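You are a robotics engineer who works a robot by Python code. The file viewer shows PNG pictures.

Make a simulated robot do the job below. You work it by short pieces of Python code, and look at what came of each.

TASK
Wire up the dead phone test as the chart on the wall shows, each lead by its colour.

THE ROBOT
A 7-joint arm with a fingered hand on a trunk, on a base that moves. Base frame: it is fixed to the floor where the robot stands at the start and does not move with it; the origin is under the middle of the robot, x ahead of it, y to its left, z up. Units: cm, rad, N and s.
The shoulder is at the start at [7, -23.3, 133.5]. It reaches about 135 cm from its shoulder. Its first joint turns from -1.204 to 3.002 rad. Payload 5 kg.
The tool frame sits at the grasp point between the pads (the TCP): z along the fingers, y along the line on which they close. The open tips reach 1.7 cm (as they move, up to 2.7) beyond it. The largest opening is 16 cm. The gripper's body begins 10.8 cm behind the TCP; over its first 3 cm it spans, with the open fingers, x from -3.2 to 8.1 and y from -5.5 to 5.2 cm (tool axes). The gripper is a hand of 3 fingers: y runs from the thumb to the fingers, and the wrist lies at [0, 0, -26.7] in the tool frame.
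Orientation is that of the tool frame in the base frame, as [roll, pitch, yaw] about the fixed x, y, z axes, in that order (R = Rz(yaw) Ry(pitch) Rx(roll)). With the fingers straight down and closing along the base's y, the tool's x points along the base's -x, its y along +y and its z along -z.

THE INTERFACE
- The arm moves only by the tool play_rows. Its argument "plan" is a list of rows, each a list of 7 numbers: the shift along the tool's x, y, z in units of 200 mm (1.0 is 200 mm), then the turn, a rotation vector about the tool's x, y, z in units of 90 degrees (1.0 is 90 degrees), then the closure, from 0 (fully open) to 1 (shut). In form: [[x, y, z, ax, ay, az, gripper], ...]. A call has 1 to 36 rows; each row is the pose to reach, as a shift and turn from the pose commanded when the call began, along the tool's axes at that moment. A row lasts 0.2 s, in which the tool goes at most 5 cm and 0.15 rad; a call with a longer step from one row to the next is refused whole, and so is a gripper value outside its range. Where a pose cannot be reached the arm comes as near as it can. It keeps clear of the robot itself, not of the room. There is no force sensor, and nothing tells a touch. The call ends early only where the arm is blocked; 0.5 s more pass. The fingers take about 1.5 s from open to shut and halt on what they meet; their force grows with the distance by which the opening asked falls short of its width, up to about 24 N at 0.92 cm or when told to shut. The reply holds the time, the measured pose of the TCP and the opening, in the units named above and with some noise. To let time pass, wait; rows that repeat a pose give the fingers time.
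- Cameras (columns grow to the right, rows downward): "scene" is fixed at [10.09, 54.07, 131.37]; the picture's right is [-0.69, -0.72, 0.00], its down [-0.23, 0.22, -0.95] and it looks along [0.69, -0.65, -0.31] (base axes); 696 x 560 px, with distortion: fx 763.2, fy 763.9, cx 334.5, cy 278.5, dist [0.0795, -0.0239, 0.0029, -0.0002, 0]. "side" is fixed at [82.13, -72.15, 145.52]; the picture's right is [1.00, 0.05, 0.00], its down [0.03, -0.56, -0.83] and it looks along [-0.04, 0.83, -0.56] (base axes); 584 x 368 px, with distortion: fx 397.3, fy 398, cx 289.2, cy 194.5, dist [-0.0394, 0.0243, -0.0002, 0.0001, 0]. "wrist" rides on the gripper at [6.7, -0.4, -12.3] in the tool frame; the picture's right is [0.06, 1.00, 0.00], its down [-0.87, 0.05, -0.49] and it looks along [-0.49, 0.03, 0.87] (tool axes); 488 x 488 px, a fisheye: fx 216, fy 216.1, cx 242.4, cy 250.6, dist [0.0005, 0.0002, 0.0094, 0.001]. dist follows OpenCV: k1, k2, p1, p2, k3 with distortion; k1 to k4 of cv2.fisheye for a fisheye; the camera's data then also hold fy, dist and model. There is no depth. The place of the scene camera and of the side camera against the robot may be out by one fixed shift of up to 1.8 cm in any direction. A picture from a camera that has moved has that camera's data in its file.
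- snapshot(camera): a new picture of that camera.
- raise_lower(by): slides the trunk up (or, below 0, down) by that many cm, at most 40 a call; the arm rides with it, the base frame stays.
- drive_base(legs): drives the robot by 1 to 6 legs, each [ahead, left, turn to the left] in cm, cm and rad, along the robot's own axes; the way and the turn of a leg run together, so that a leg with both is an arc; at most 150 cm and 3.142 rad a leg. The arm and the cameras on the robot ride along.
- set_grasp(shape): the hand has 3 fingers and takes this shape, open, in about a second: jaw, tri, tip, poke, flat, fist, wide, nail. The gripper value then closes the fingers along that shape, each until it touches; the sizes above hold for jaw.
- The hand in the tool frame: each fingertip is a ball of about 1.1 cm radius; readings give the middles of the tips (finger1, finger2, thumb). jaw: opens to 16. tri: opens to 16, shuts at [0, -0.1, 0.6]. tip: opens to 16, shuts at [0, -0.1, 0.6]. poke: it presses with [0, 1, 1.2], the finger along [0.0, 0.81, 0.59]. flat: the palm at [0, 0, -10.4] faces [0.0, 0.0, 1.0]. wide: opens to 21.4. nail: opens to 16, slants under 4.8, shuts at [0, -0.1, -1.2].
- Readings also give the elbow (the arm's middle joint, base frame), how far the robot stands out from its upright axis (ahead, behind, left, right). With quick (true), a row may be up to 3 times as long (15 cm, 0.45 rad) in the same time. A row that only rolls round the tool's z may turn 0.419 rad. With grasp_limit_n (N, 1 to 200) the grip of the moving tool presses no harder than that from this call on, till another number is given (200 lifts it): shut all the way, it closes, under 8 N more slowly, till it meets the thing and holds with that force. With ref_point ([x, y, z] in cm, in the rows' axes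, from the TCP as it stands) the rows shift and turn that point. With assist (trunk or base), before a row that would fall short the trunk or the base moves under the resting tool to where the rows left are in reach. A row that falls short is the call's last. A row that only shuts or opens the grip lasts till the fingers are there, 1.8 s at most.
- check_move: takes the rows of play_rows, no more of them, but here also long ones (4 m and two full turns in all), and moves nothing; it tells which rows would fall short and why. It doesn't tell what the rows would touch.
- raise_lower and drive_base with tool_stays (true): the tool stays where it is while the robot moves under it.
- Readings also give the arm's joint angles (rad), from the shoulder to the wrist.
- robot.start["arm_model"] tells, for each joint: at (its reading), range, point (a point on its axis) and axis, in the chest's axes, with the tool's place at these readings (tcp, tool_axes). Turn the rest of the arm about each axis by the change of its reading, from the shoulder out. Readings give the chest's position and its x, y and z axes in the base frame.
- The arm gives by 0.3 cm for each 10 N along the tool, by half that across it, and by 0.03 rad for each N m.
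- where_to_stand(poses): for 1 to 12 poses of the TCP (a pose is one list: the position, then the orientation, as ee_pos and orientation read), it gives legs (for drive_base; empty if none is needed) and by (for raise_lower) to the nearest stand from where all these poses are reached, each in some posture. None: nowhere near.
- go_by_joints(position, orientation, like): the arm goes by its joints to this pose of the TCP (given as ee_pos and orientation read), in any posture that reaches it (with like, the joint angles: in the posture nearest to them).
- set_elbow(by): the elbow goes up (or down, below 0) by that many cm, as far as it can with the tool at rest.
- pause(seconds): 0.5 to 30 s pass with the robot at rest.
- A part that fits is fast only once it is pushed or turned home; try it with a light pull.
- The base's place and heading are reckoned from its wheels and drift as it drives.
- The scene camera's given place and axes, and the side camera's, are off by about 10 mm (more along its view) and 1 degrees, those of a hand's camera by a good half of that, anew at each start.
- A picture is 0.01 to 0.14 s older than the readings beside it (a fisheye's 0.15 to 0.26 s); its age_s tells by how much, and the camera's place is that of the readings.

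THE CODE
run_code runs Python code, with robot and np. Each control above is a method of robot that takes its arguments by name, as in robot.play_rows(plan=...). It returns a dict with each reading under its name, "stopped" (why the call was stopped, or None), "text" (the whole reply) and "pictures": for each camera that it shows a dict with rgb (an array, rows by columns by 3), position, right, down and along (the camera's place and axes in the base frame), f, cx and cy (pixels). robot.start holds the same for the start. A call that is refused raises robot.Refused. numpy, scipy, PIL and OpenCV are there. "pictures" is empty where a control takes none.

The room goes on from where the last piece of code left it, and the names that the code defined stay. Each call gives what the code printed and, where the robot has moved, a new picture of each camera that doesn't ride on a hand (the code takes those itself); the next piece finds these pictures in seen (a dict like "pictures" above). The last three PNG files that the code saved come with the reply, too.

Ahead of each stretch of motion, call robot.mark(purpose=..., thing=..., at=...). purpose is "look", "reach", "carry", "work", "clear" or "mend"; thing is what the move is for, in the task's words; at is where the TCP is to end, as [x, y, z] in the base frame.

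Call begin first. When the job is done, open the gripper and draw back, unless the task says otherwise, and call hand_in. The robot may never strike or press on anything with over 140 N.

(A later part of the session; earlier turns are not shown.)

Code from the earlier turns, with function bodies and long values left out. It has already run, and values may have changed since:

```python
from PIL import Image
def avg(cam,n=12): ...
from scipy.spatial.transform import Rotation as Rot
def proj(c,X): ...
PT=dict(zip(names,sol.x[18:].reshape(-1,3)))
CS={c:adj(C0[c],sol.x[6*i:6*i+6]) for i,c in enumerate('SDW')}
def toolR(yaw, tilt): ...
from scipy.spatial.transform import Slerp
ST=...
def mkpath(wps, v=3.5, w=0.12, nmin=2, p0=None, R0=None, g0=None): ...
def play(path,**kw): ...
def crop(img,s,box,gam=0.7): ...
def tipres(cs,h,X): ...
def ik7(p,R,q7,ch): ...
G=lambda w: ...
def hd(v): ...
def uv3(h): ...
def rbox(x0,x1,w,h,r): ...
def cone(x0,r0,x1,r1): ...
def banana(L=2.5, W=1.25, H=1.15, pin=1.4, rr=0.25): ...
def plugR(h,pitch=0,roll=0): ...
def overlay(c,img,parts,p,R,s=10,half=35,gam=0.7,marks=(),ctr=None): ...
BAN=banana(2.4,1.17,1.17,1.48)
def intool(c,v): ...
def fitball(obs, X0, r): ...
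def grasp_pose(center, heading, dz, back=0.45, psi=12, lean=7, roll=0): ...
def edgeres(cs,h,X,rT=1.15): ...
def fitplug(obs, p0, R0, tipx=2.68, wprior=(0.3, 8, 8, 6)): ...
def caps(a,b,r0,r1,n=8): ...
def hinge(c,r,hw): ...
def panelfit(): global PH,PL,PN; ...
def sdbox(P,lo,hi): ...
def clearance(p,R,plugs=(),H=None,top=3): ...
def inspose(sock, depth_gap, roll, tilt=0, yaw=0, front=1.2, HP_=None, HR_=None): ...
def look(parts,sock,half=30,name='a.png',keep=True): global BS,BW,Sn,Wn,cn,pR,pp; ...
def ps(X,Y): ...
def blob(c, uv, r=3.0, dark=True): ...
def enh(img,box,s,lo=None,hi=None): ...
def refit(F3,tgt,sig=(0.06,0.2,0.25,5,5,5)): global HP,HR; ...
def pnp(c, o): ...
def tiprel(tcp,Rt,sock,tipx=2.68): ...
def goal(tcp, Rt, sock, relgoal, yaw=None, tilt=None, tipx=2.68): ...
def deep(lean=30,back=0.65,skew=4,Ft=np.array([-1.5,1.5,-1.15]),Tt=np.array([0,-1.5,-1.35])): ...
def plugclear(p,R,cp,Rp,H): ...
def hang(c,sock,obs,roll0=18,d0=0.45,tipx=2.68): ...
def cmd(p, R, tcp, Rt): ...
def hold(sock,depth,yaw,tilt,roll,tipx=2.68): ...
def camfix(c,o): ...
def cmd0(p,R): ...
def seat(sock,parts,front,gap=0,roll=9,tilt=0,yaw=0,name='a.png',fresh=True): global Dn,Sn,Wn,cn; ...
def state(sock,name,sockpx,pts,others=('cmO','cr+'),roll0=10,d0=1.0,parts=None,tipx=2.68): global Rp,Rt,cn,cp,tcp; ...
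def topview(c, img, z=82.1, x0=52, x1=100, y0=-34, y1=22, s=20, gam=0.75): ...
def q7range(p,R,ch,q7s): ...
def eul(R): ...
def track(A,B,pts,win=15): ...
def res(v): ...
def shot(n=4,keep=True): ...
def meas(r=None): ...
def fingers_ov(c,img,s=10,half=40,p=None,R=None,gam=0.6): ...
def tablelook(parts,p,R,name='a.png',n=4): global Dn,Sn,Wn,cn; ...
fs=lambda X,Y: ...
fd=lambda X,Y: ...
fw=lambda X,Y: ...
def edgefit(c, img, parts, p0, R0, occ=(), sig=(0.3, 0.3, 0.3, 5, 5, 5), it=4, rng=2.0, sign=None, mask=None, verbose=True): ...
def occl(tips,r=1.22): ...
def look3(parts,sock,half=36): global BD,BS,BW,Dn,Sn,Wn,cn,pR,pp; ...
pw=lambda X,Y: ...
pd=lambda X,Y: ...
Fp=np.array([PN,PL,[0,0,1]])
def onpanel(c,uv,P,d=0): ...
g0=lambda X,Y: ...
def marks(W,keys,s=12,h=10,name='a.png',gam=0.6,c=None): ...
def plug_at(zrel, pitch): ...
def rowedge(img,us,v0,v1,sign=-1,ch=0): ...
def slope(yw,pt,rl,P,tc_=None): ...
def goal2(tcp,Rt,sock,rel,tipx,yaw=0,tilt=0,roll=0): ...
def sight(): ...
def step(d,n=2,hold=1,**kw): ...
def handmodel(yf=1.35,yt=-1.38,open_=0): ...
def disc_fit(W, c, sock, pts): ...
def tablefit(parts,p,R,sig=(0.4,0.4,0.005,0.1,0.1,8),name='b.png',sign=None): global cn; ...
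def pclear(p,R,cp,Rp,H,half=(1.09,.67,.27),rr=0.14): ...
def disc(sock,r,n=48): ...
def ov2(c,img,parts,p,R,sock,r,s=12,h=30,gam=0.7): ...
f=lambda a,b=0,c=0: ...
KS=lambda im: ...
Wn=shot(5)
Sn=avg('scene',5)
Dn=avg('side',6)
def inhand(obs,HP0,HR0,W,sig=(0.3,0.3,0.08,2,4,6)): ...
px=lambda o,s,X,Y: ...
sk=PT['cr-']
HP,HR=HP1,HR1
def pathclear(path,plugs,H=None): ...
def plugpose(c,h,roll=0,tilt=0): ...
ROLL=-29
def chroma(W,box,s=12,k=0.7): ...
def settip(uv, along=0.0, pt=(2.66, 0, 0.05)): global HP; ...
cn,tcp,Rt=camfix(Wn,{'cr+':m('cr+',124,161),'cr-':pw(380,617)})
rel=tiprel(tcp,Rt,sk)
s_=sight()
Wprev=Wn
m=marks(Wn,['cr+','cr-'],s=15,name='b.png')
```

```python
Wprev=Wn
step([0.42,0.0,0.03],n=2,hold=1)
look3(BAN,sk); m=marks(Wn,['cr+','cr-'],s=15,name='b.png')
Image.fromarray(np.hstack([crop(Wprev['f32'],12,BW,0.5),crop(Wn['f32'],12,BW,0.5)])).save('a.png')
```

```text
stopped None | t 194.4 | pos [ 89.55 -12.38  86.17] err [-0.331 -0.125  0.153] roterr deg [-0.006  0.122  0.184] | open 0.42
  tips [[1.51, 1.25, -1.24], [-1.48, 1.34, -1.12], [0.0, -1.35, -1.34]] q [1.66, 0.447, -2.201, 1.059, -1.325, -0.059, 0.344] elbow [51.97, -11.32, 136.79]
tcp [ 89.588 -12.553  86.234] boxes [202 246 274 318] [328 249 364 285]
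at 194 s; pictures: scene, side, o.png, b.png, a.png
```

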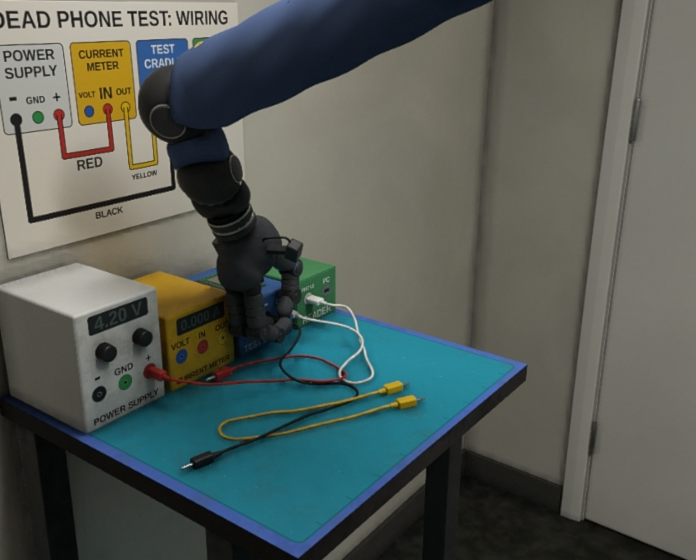

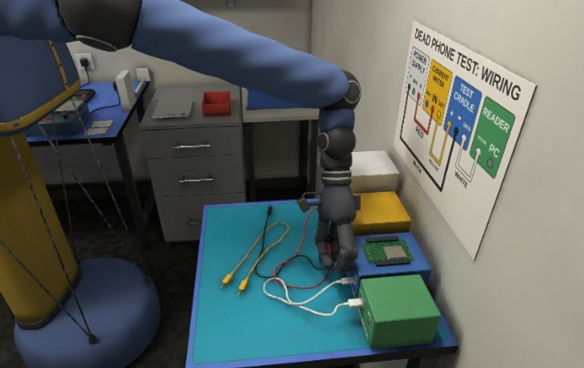

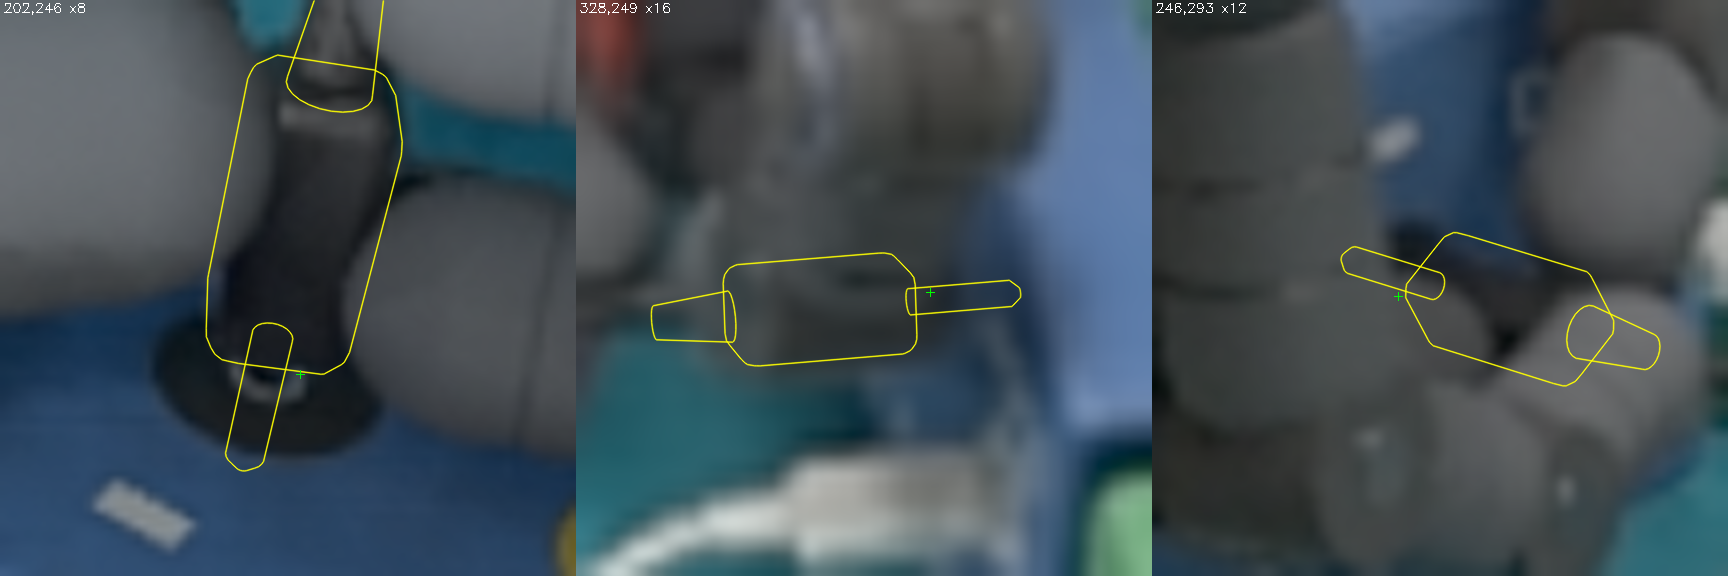

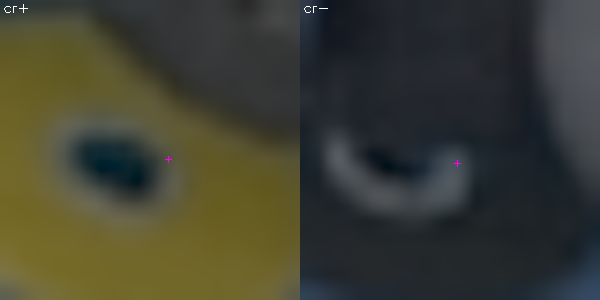

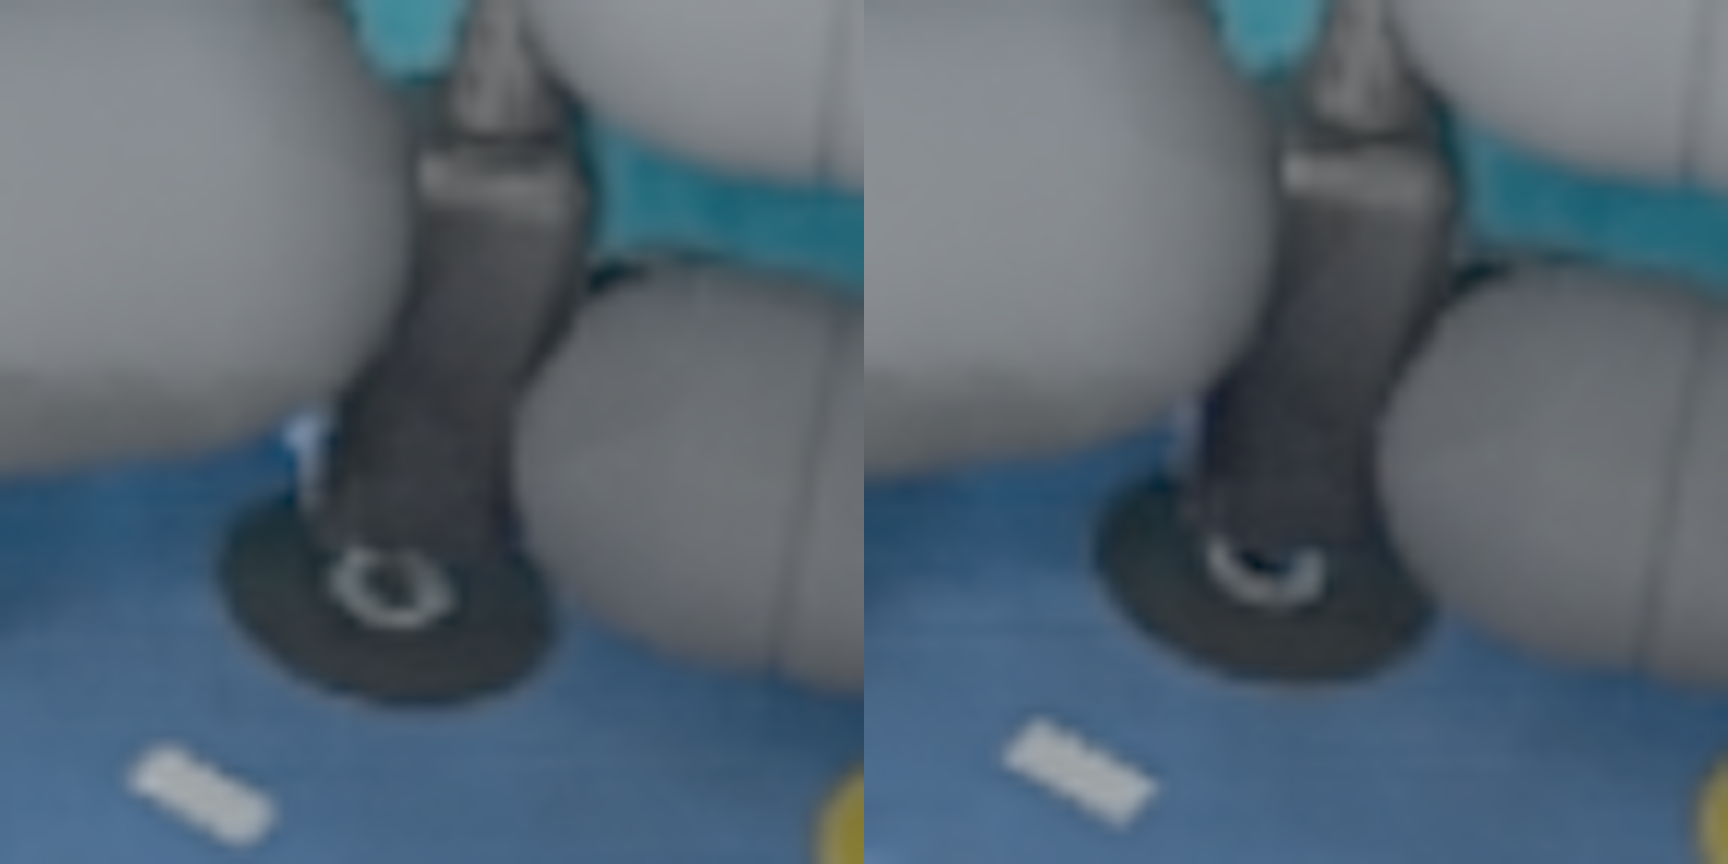

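```python
cn,tcp,Rt=camfix(Wn,{'cr+':m('cr+',112,167),'cr-':pw(402,566)})
rel=tiprel(tcp,Rt,sk)
print(clearance(tcp,Rt,plugs=('crD','rdP'),top=5)); print(clearance(tcp+PN*(1.48-rel[0]),Rt,plugs=('crD','rdP'),top=5))
Image.fromarray(np.hstack([crop(Wn['f32'],3,[60,100,480,420],0.6)])).save('a.png')
Image.fromarray(np.hstack([crop(Dn['f32'],12,[300,215,372,295],0.6),crop(Sn['f32'],10,[215,270,311,366],0.6)])).save('b.png')
```

```text
shift [-0.087  0.192 -0.131] res [-0.1 -0.   0.8 -0. ]
tip rel (in,left,up) [ 1.059 -0.053 -0.002] yaw 0.5 tilt -0.2
[(0.5, 'Fdist', 'cr'), (0.57, 'Fprox', 'cm'), (0.68, 'Fmid', 'cr'), (0.87, 'Tmid', 'cr'), (0.92, 'Fmid', 'cm')]
[(0.08, 'Fdist', 'cr'), (0.16, 'Fprox', 'cm'), (0.26, 'Fmid', 'cr'), (0.45, 'Tmid', 'cr'), (0.5, 'Fmid', 'cm')]
at 194 s; pictures: a.png, b.png
```

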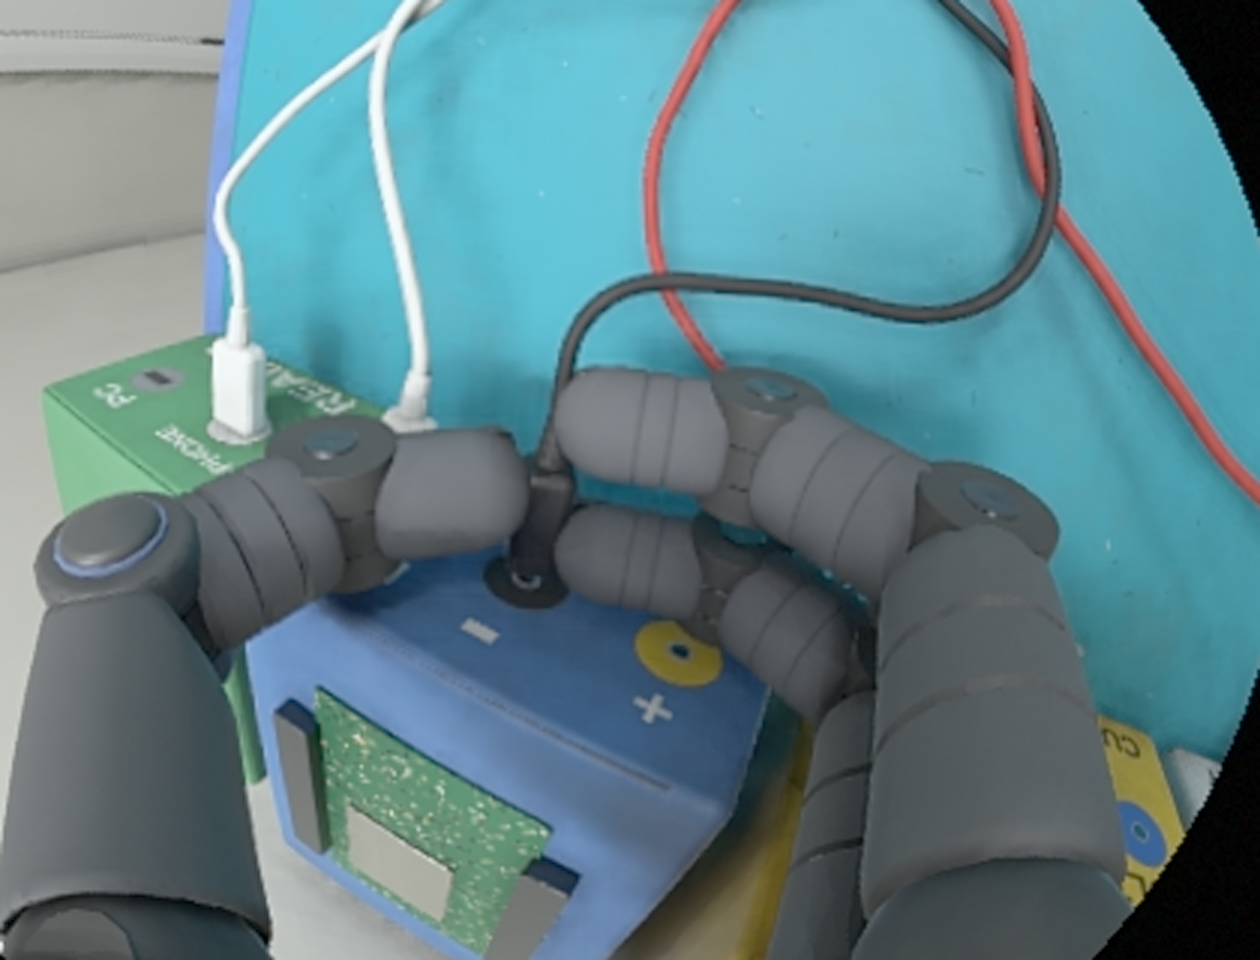

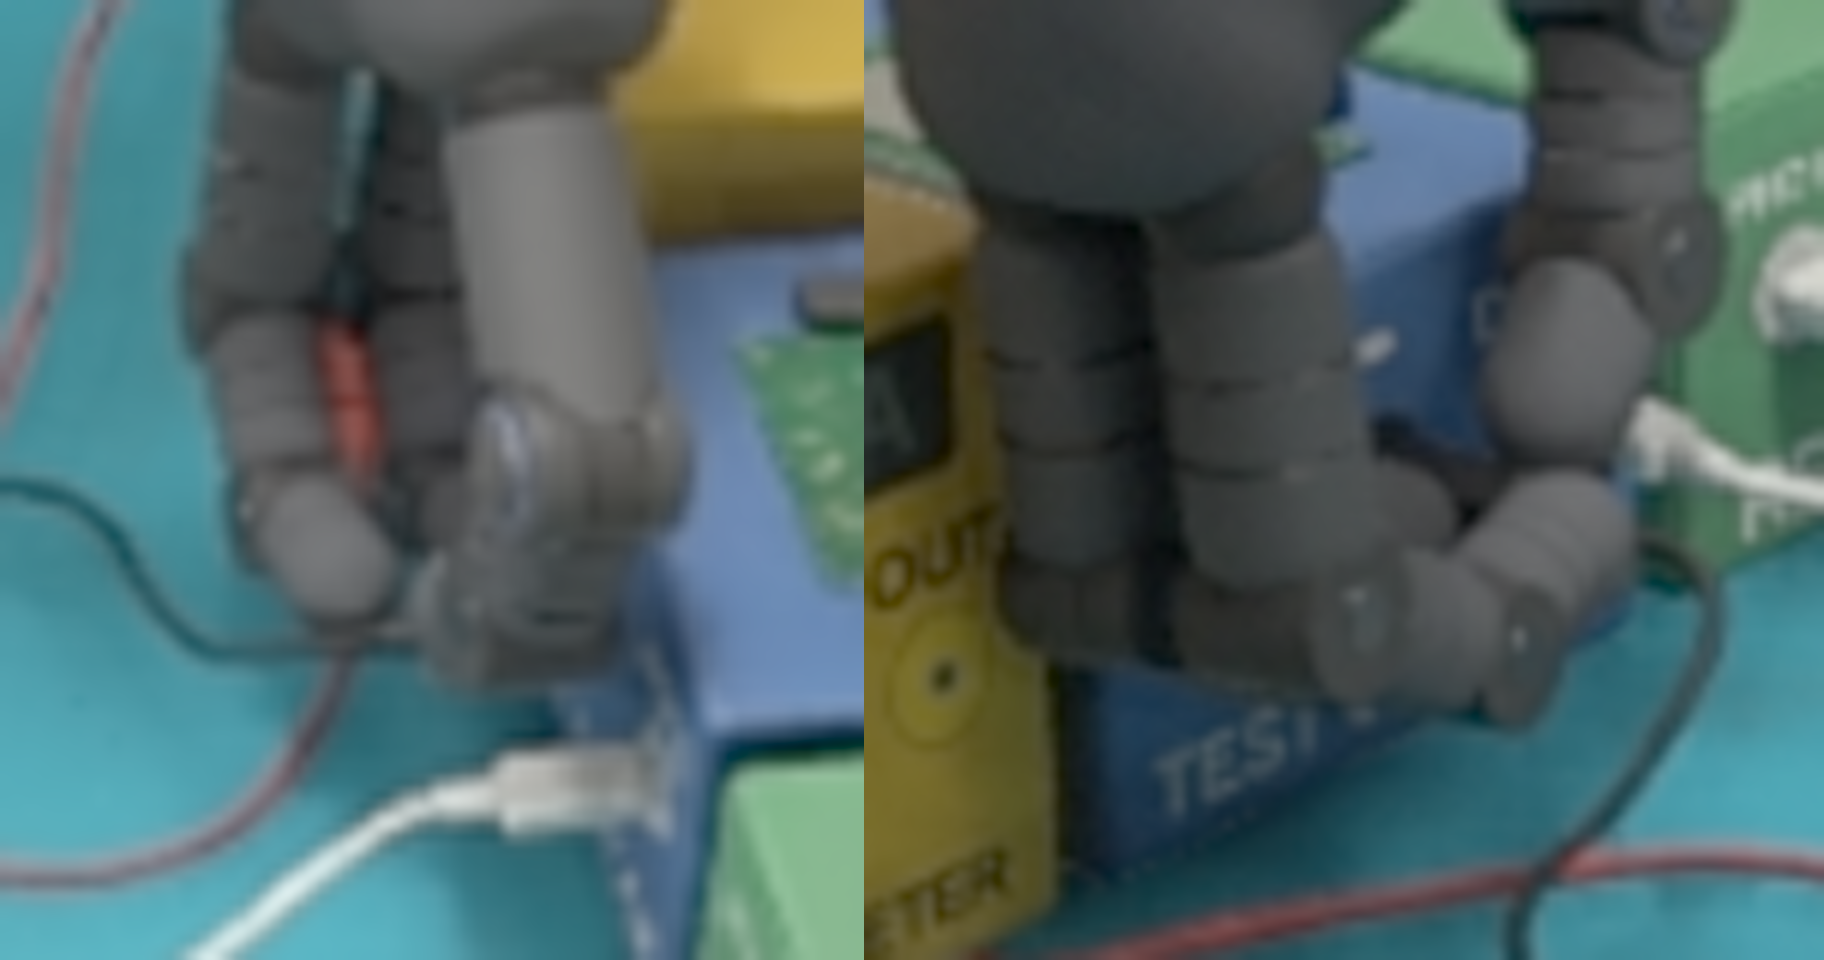

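```python
Wprev=Wn
play([(ST['p'],ST['R'],1.0)],grasp_limit_n=24)
step([0.5,0.03,0.0],n=3,hold=1)
look3(BAN,sk); m=marks(Wn,['cr+','cr-'],s=15,name='b.png')
Image.fromarray(np.hstack([crop(Wprev['f32'],12,BW,0.5),crop(Wn['f32'],12,BW,0.5)])).save('a.png')
```

```text
stopped None | t 194.8 | pos [ 89.56 -12.39  86.16] err [-0.321 -0.135  0.143] roterr deg [0.025 0.012 0.127] | open 0.38
  tips [[1.51, 1.25, -1.24], [-1.48, 1.34, -1.12], [0.0, -1.35, -1.34]] q [1.66, 0.447, -2.201, 1.059, -1.325, -0.059, 0.344] elbow [52.12, -11.6, 136.72]
stopped None | t 195.7 | pos [ 90.01 -12.24  86.12] err [-0.36  -0.09   0.103] roterr deg [0.025 0.012 0.127] | open 0.38
  tips [[1.51, 1.25, -1.24], [-1.48, 1.34, -1.12], [-0.08, -1.37, -1.28]] q [1.655, 0.44, -2.199, 1.04, -1.323, -0.054, 0.333] elbow [52.38, -11.15, 136.64]
tcp [ 89.687 -12.428  86.279] boxes [202 245 274 317] [328 249 364 285]
at 196 s; pictures: scene, side, o.png, b.png, a.png
```

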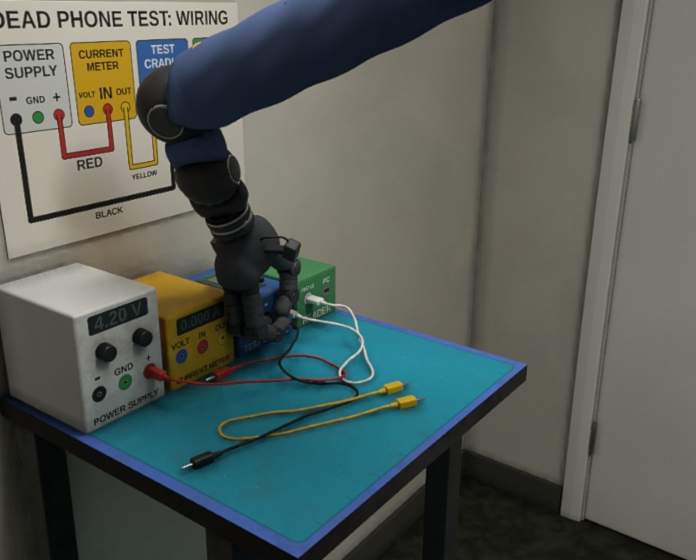

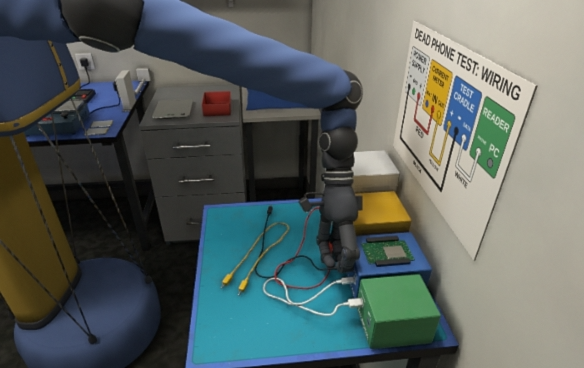

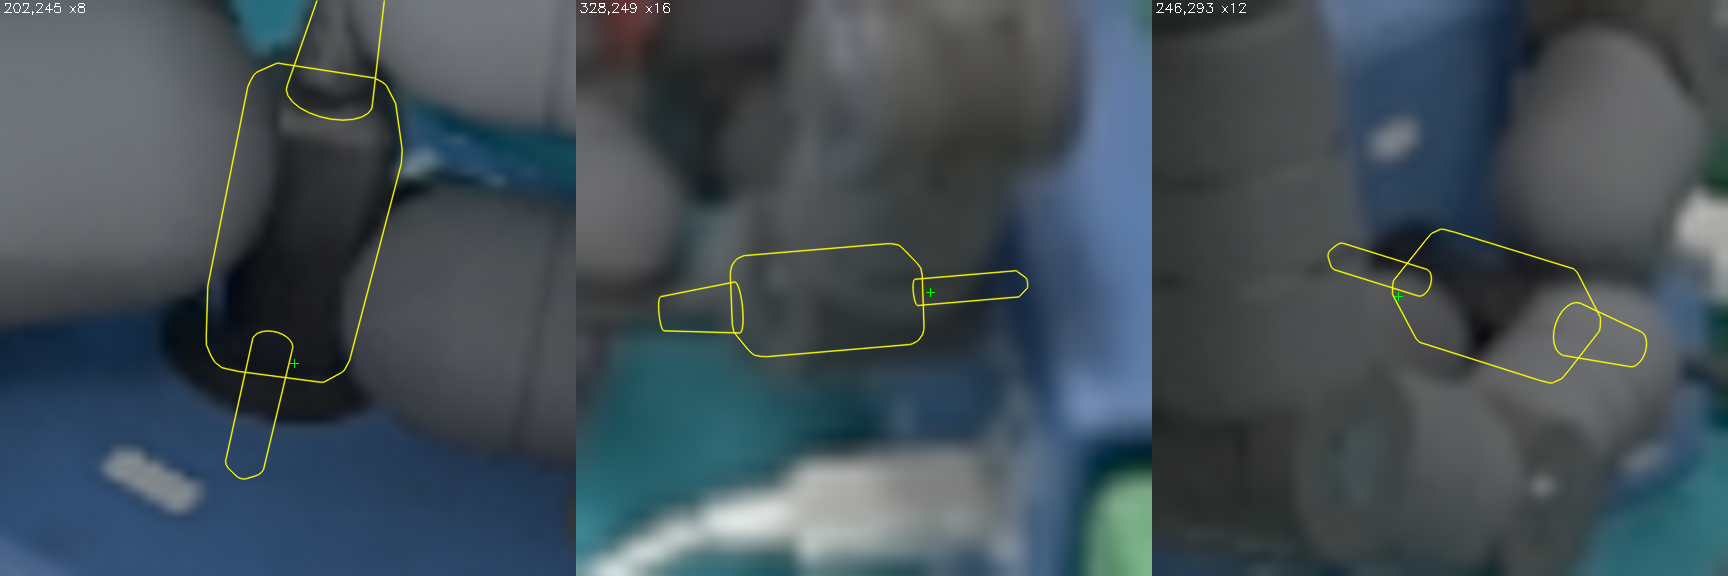

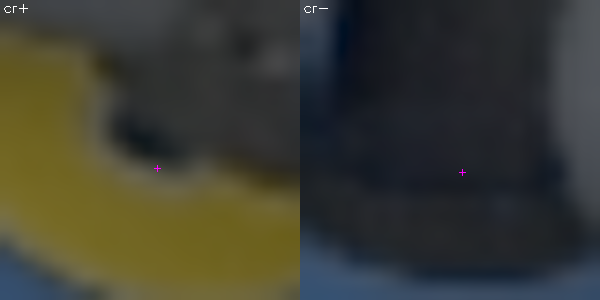

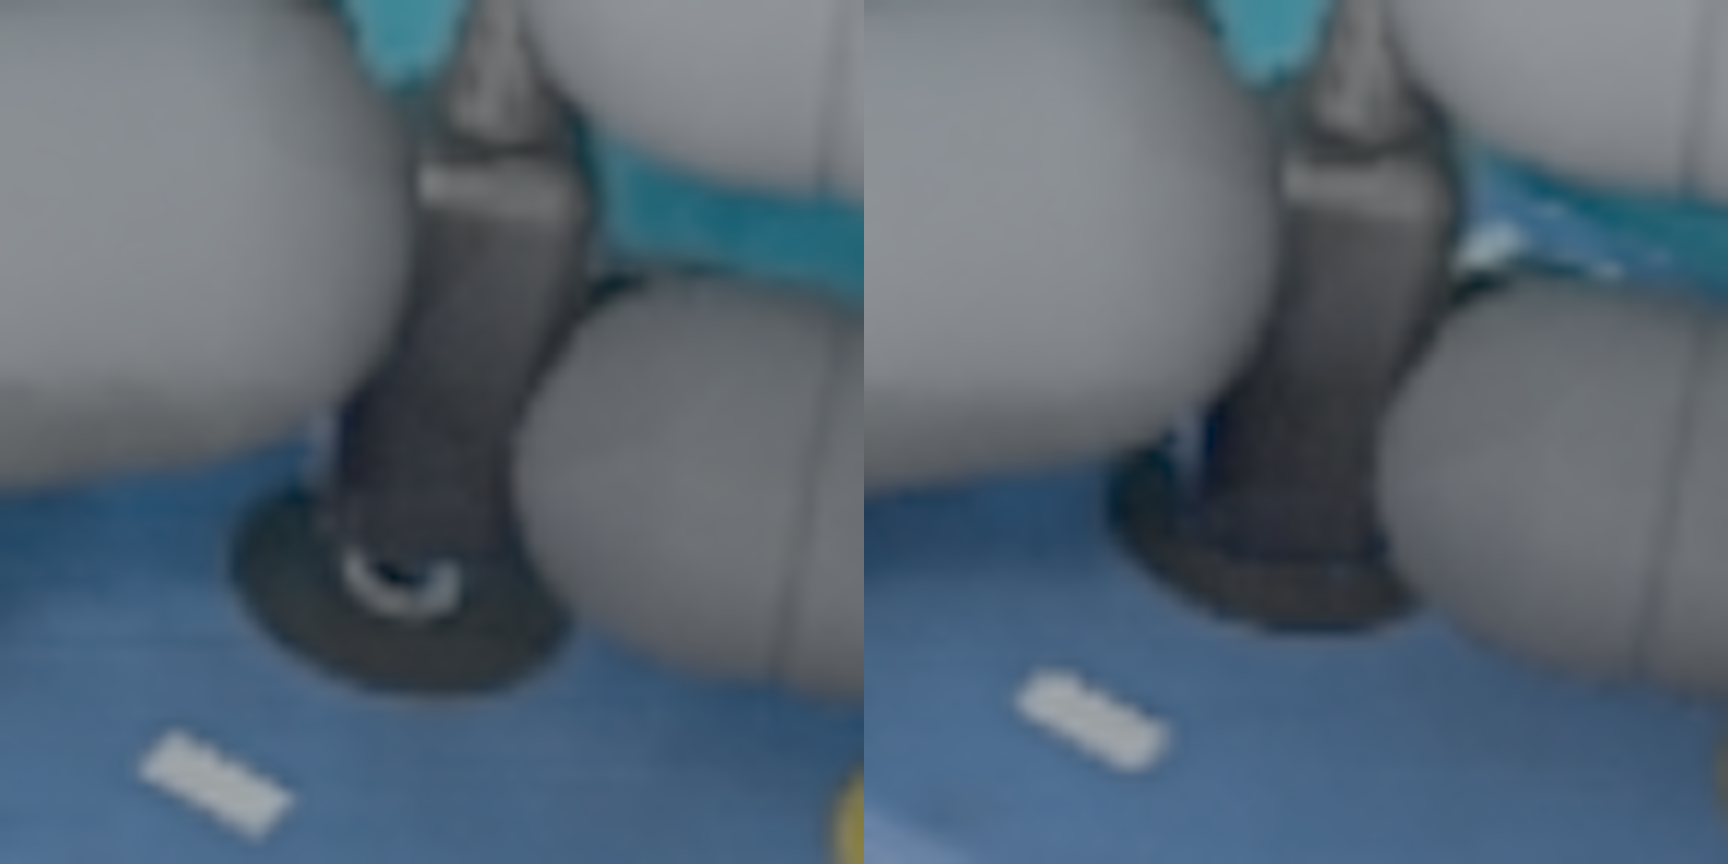

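```python
Wprev=Wn
step([0.3,0.0,0.0],n=2,hold=1)
Wp=shot(4)
p0=ST['p'].copy(); R0=ST['R']; f=lambda a,b=0,c=0:p0+Fp.T@np.array([a,b,c])
play([(f(-0.3),R0,G(0.05)),(f(-0.55),R0,G(0.1)),(f(-0.75),R0,G(0.1)),(f(-0.95),R0,G(0.1)),(f(-0.95),R0,G(0.1))],grasp_limit_n=7)
Wn=shot(4)
Image.fromarray(np.hstack([crop(w['f32'],8,BW,0.45) for w in(Wprev,Wp,Wn)])).save('a.png')
```

```text
stopped None | t 196.4 | pos [ 90.05 -12.26  86.08] err [-0.617 -0.156  0.063] roterr deg [-0.006  0.122  0.127] | open 0.38
  tips [[1.51, 1.25, -1.24], [-1.48, 1.34, -1.12], [-0.08, -1.37, -1.28]] q [1.651, 0.436, -2.201, 1.031, -1.321, -0.052, 0.33] elbow [52.56, -10.64, 136.12]
stopped None | t 197.9 | pos [ 89.76 -12.23  86.19] err [0.032 0.018 0.173] roterr deg [-0.015 -0.059  0.132] | open 0.41
  tips [[1.51, 1.25, -1.24], [-1.48, 1.34, -1.12], [0.0, -1.44, -1.35]] q [1.658, 0.449, -2.196, 1.058, -1.325, -0.065, 0.344] elbow [52.26, -11.58, 136.85]
at 198 s; pictures: scene, side, a.png
```

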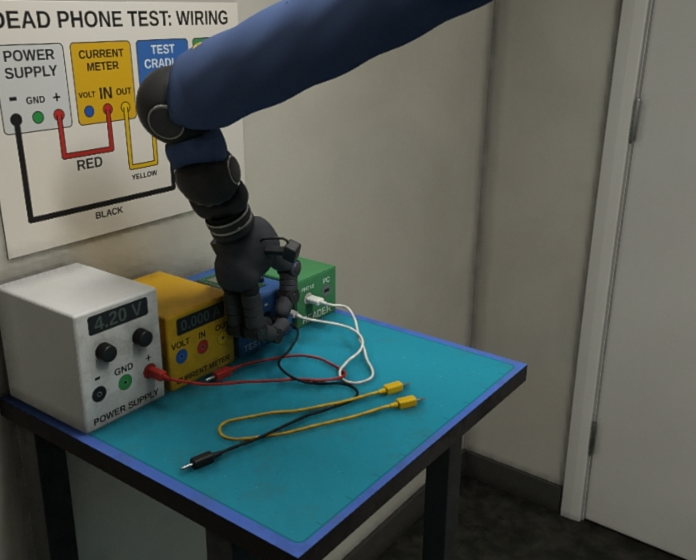

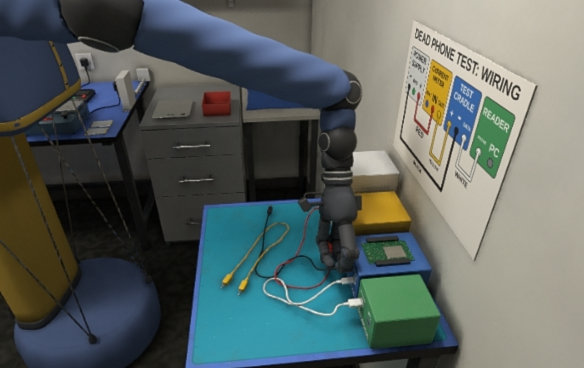

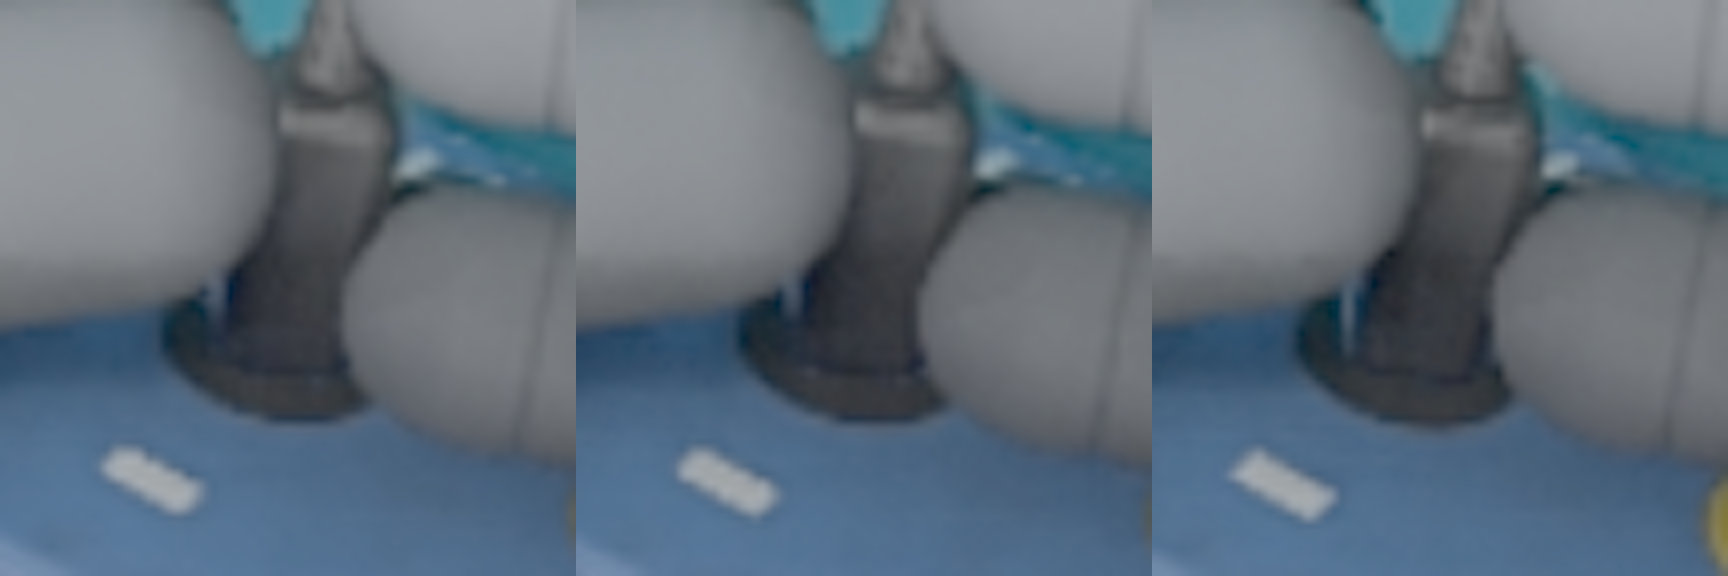

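```python
p0=ST['p'].copy(); R0=ST['R']; up=-R0[:,2]
pc1=p0+up*2.2-PN*0.6; pc2=p0+np.array([0,0,6.0])+PL*2.8-PN*2.6
Rc2=Slerp([0,1],Rot.from_matrix([R0,toolR(PH+8,0)]))(0.6).as_matrix()
robot.mark(purpose='clear',thing='black lead',at=[float(x) for x in pc2])
path=[(p0,R0,G(1.0)),(p0,R0,G(1.8))]+mkpath([(pc1,R0,G(1.9)),(pc2,Rc2,G(2.0))],v=1.8,w=0.1,g0=G(1.8))
play(path)
seat(sk,BAN,1.2,0,ROLL)
Image.fromarray(topview(CS['S'],Sn['f32'])).save('c.png')
Image.fromarray(crop(Wn['f32'],3,[0,20,488,400],0.7)).save('b.png')
```

```text
stopped None | t 200.7 | pos [86.75 -9.99 92.22] err [ 0.016 -0.116  0.203] roterr deg [-0.046 -0.198  0.045] | open 1.86
  tips [[1.49, 2.07, -1.21], [-1.53, 1.97, -1.2], [0.01, -2.14, -1.34]] q [1.731, 0.606, -2.072, 1.201, -1.319, 0.094, 0.298] elbow [47.72, -19.16, 140.66]
at 201 s; pictures: scene, side, a.png, c.png, b.png
```

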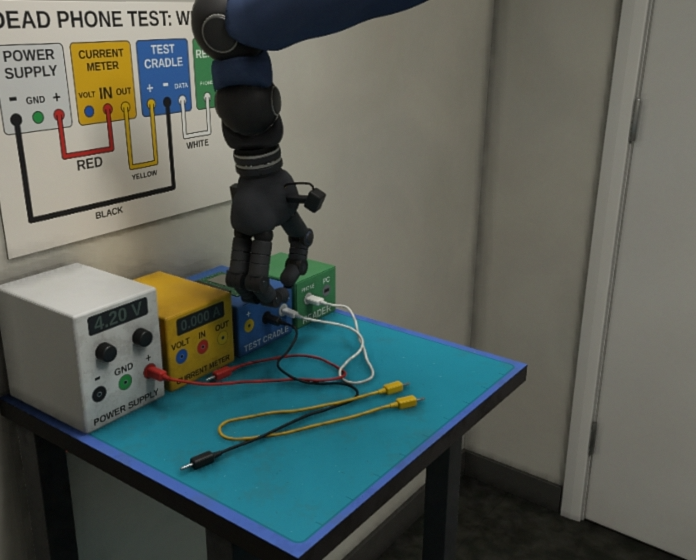

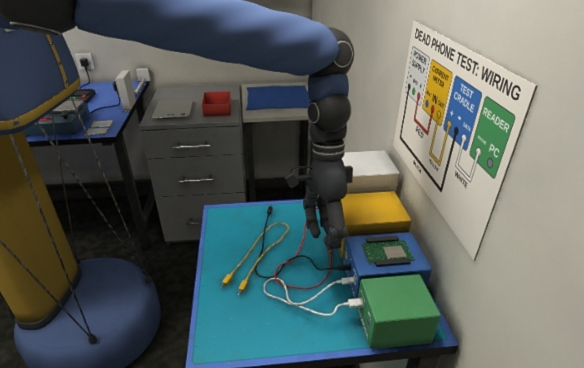

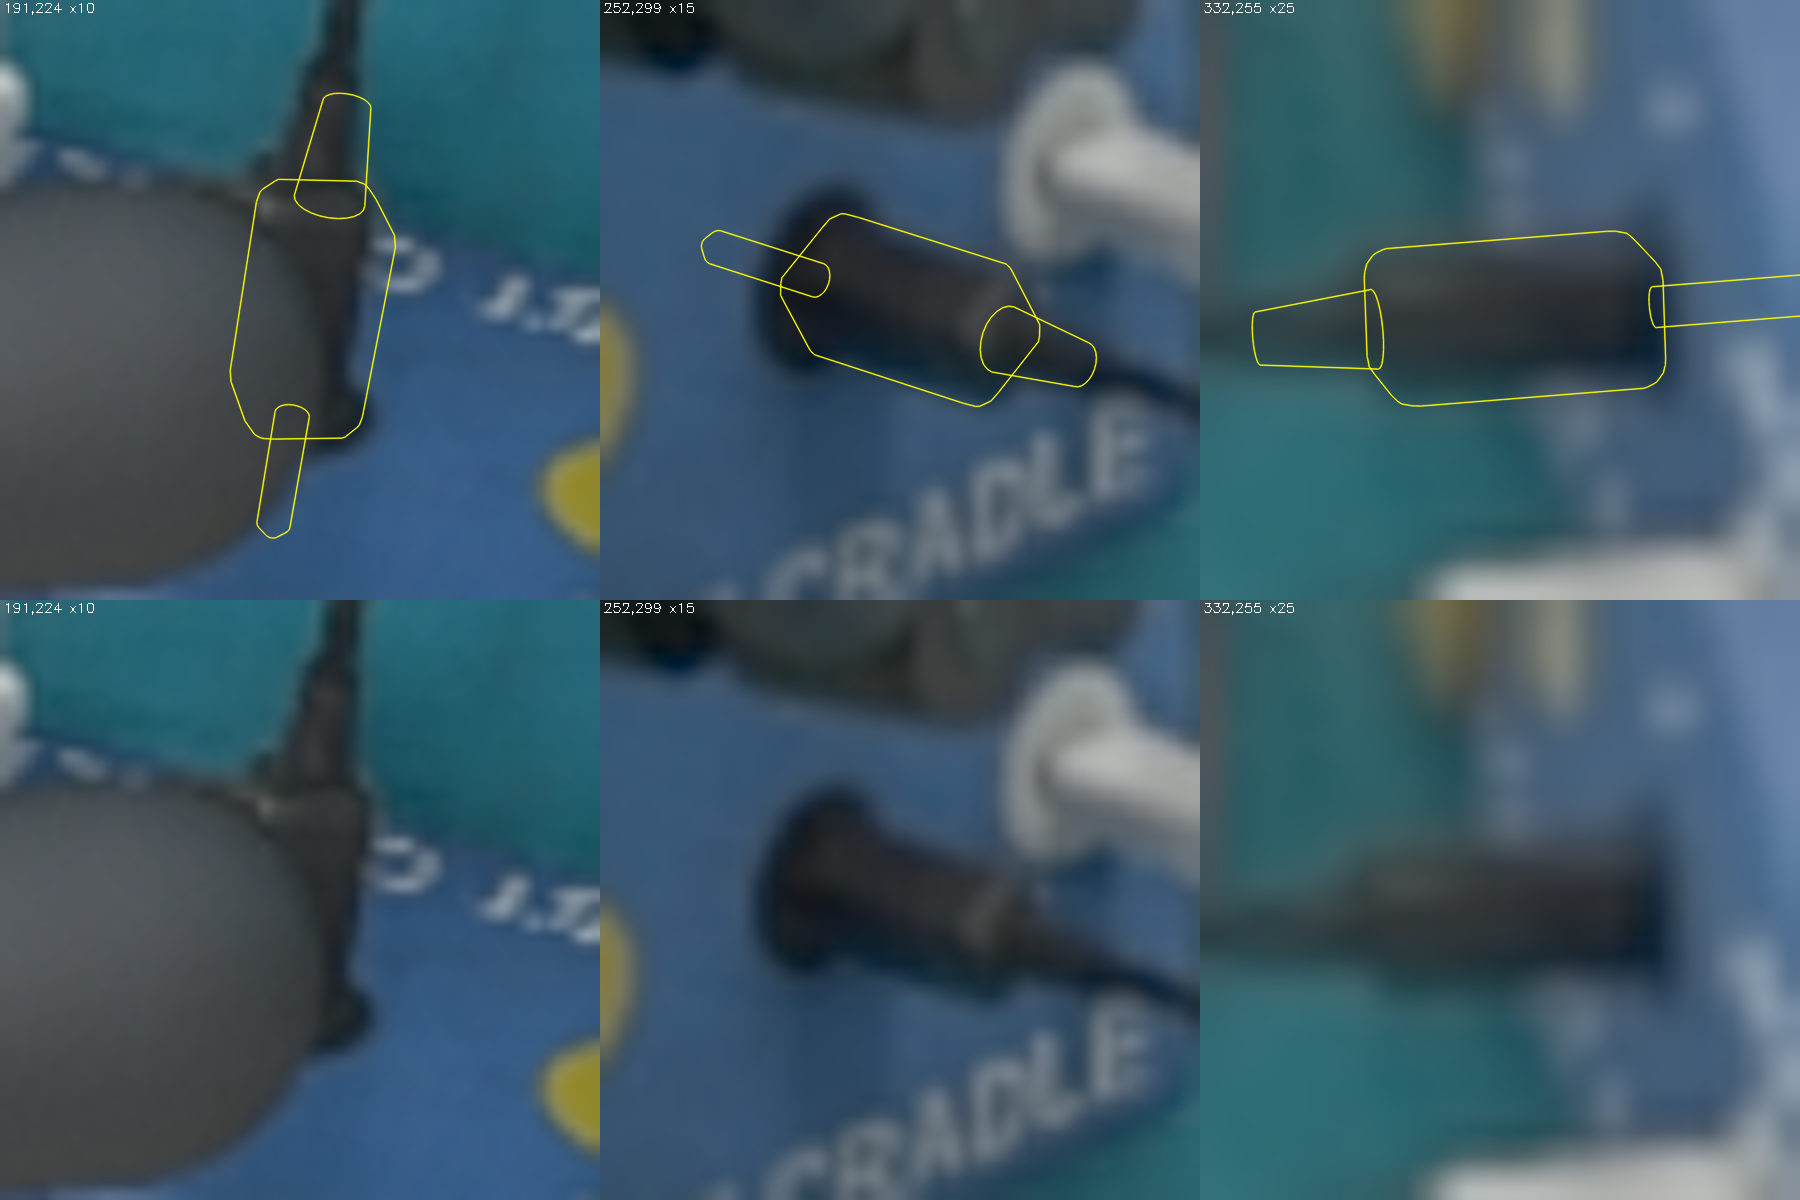

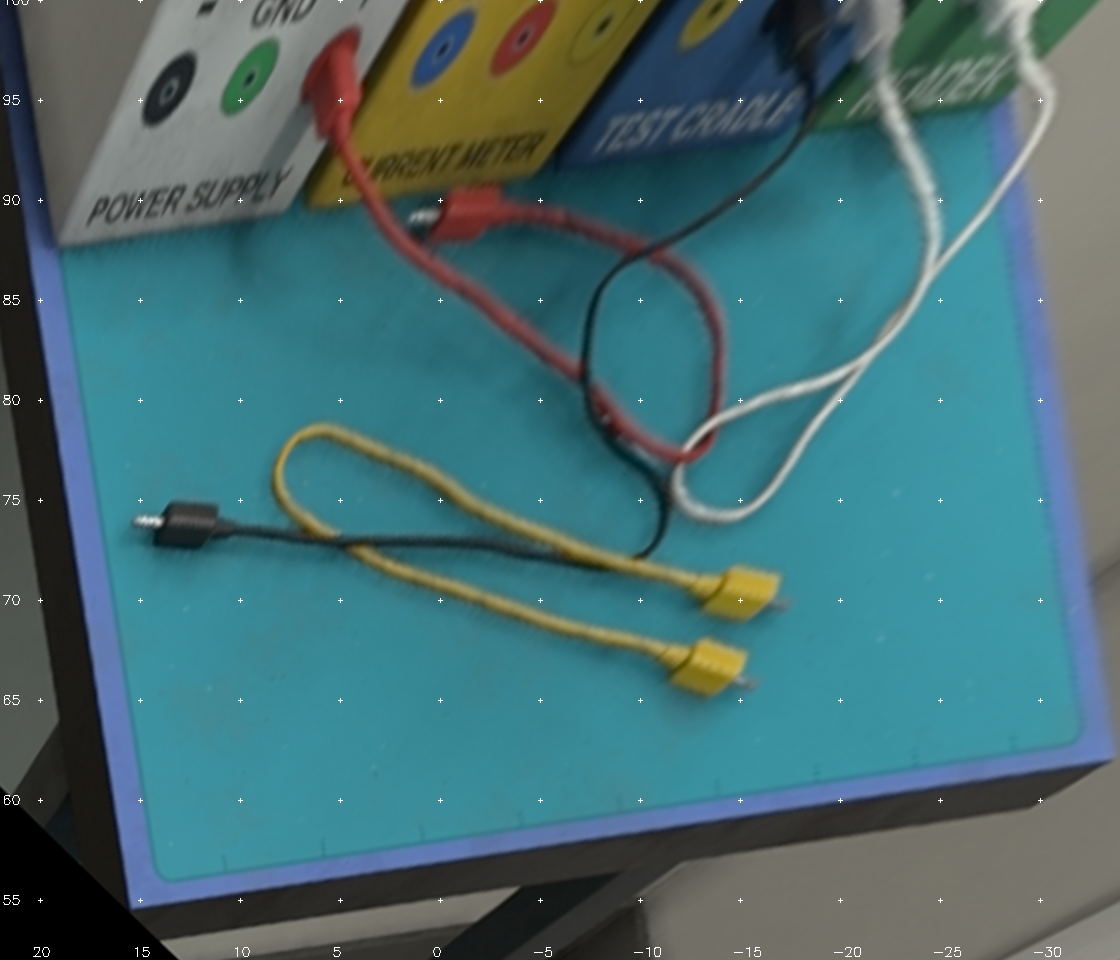

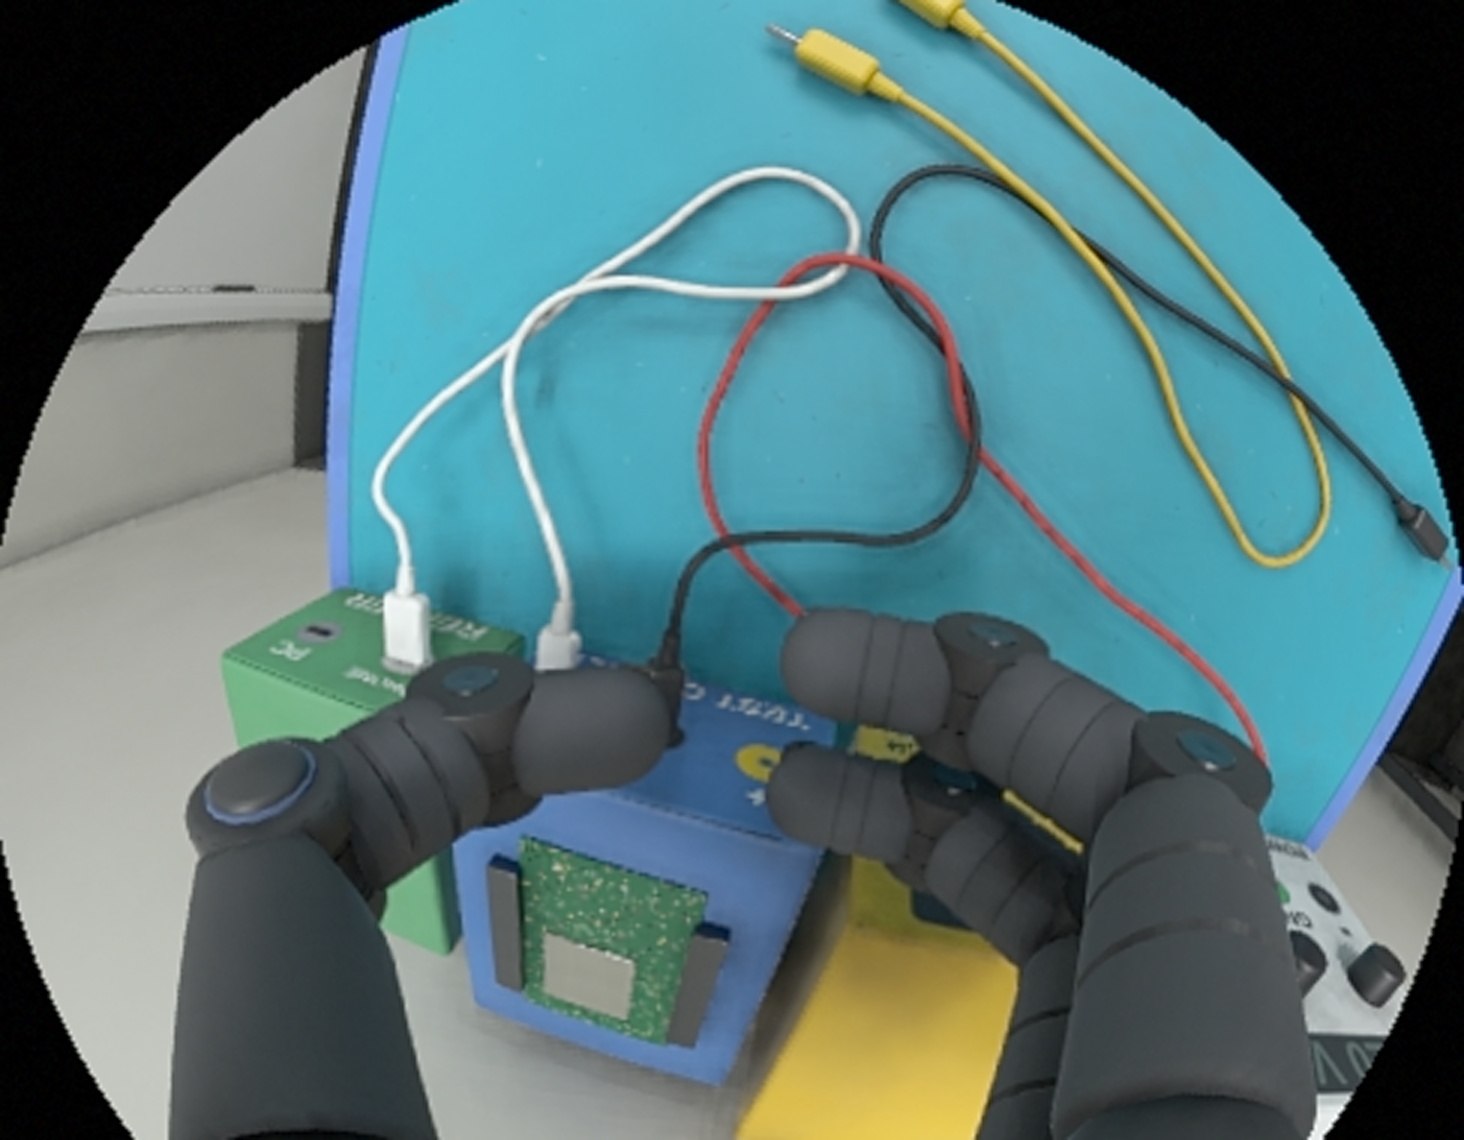

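```python
Sn=avg('scene',10); Dn=avg('side',10)
r1=np.array([88.6,-0.9,82.48]); hr=99
r1,r1R=edgefit(CS['S'],Sn['f32'],BAN,r1,plugR(hr),sig=(0.5,0.5,0.005,0.1,0.1,8),rng=3,sign=lambda im:im[...,0]-im[...,1]); print(r1,hd(r1R[:,0]),Fp@(r1-PT['cmI']))
Image.fromarray(overlay(CS['S'],Sn['f32'],BAN,r1,r1R,12,32,0.6)).save('a.png')
Image.fromarray(crop(Sn['f32'],7,[140,290,400,450],0.65)).save('b.png')
Image.fromarray(crop(Dn['f32'],12,[235,200,375,325],0.65)).save('c.png')
```

```text
edge fit change [ 0.09 -0.08 -0.    0.   -0.   -6.37] n 78 rms px 0.68 mean 0.22
[88.666 -0.804 82.48 ] 92.63310362920753 [-2.049 -1.428 -3.862]
at 201 s; pictures: a.png, b.png, c.png
```

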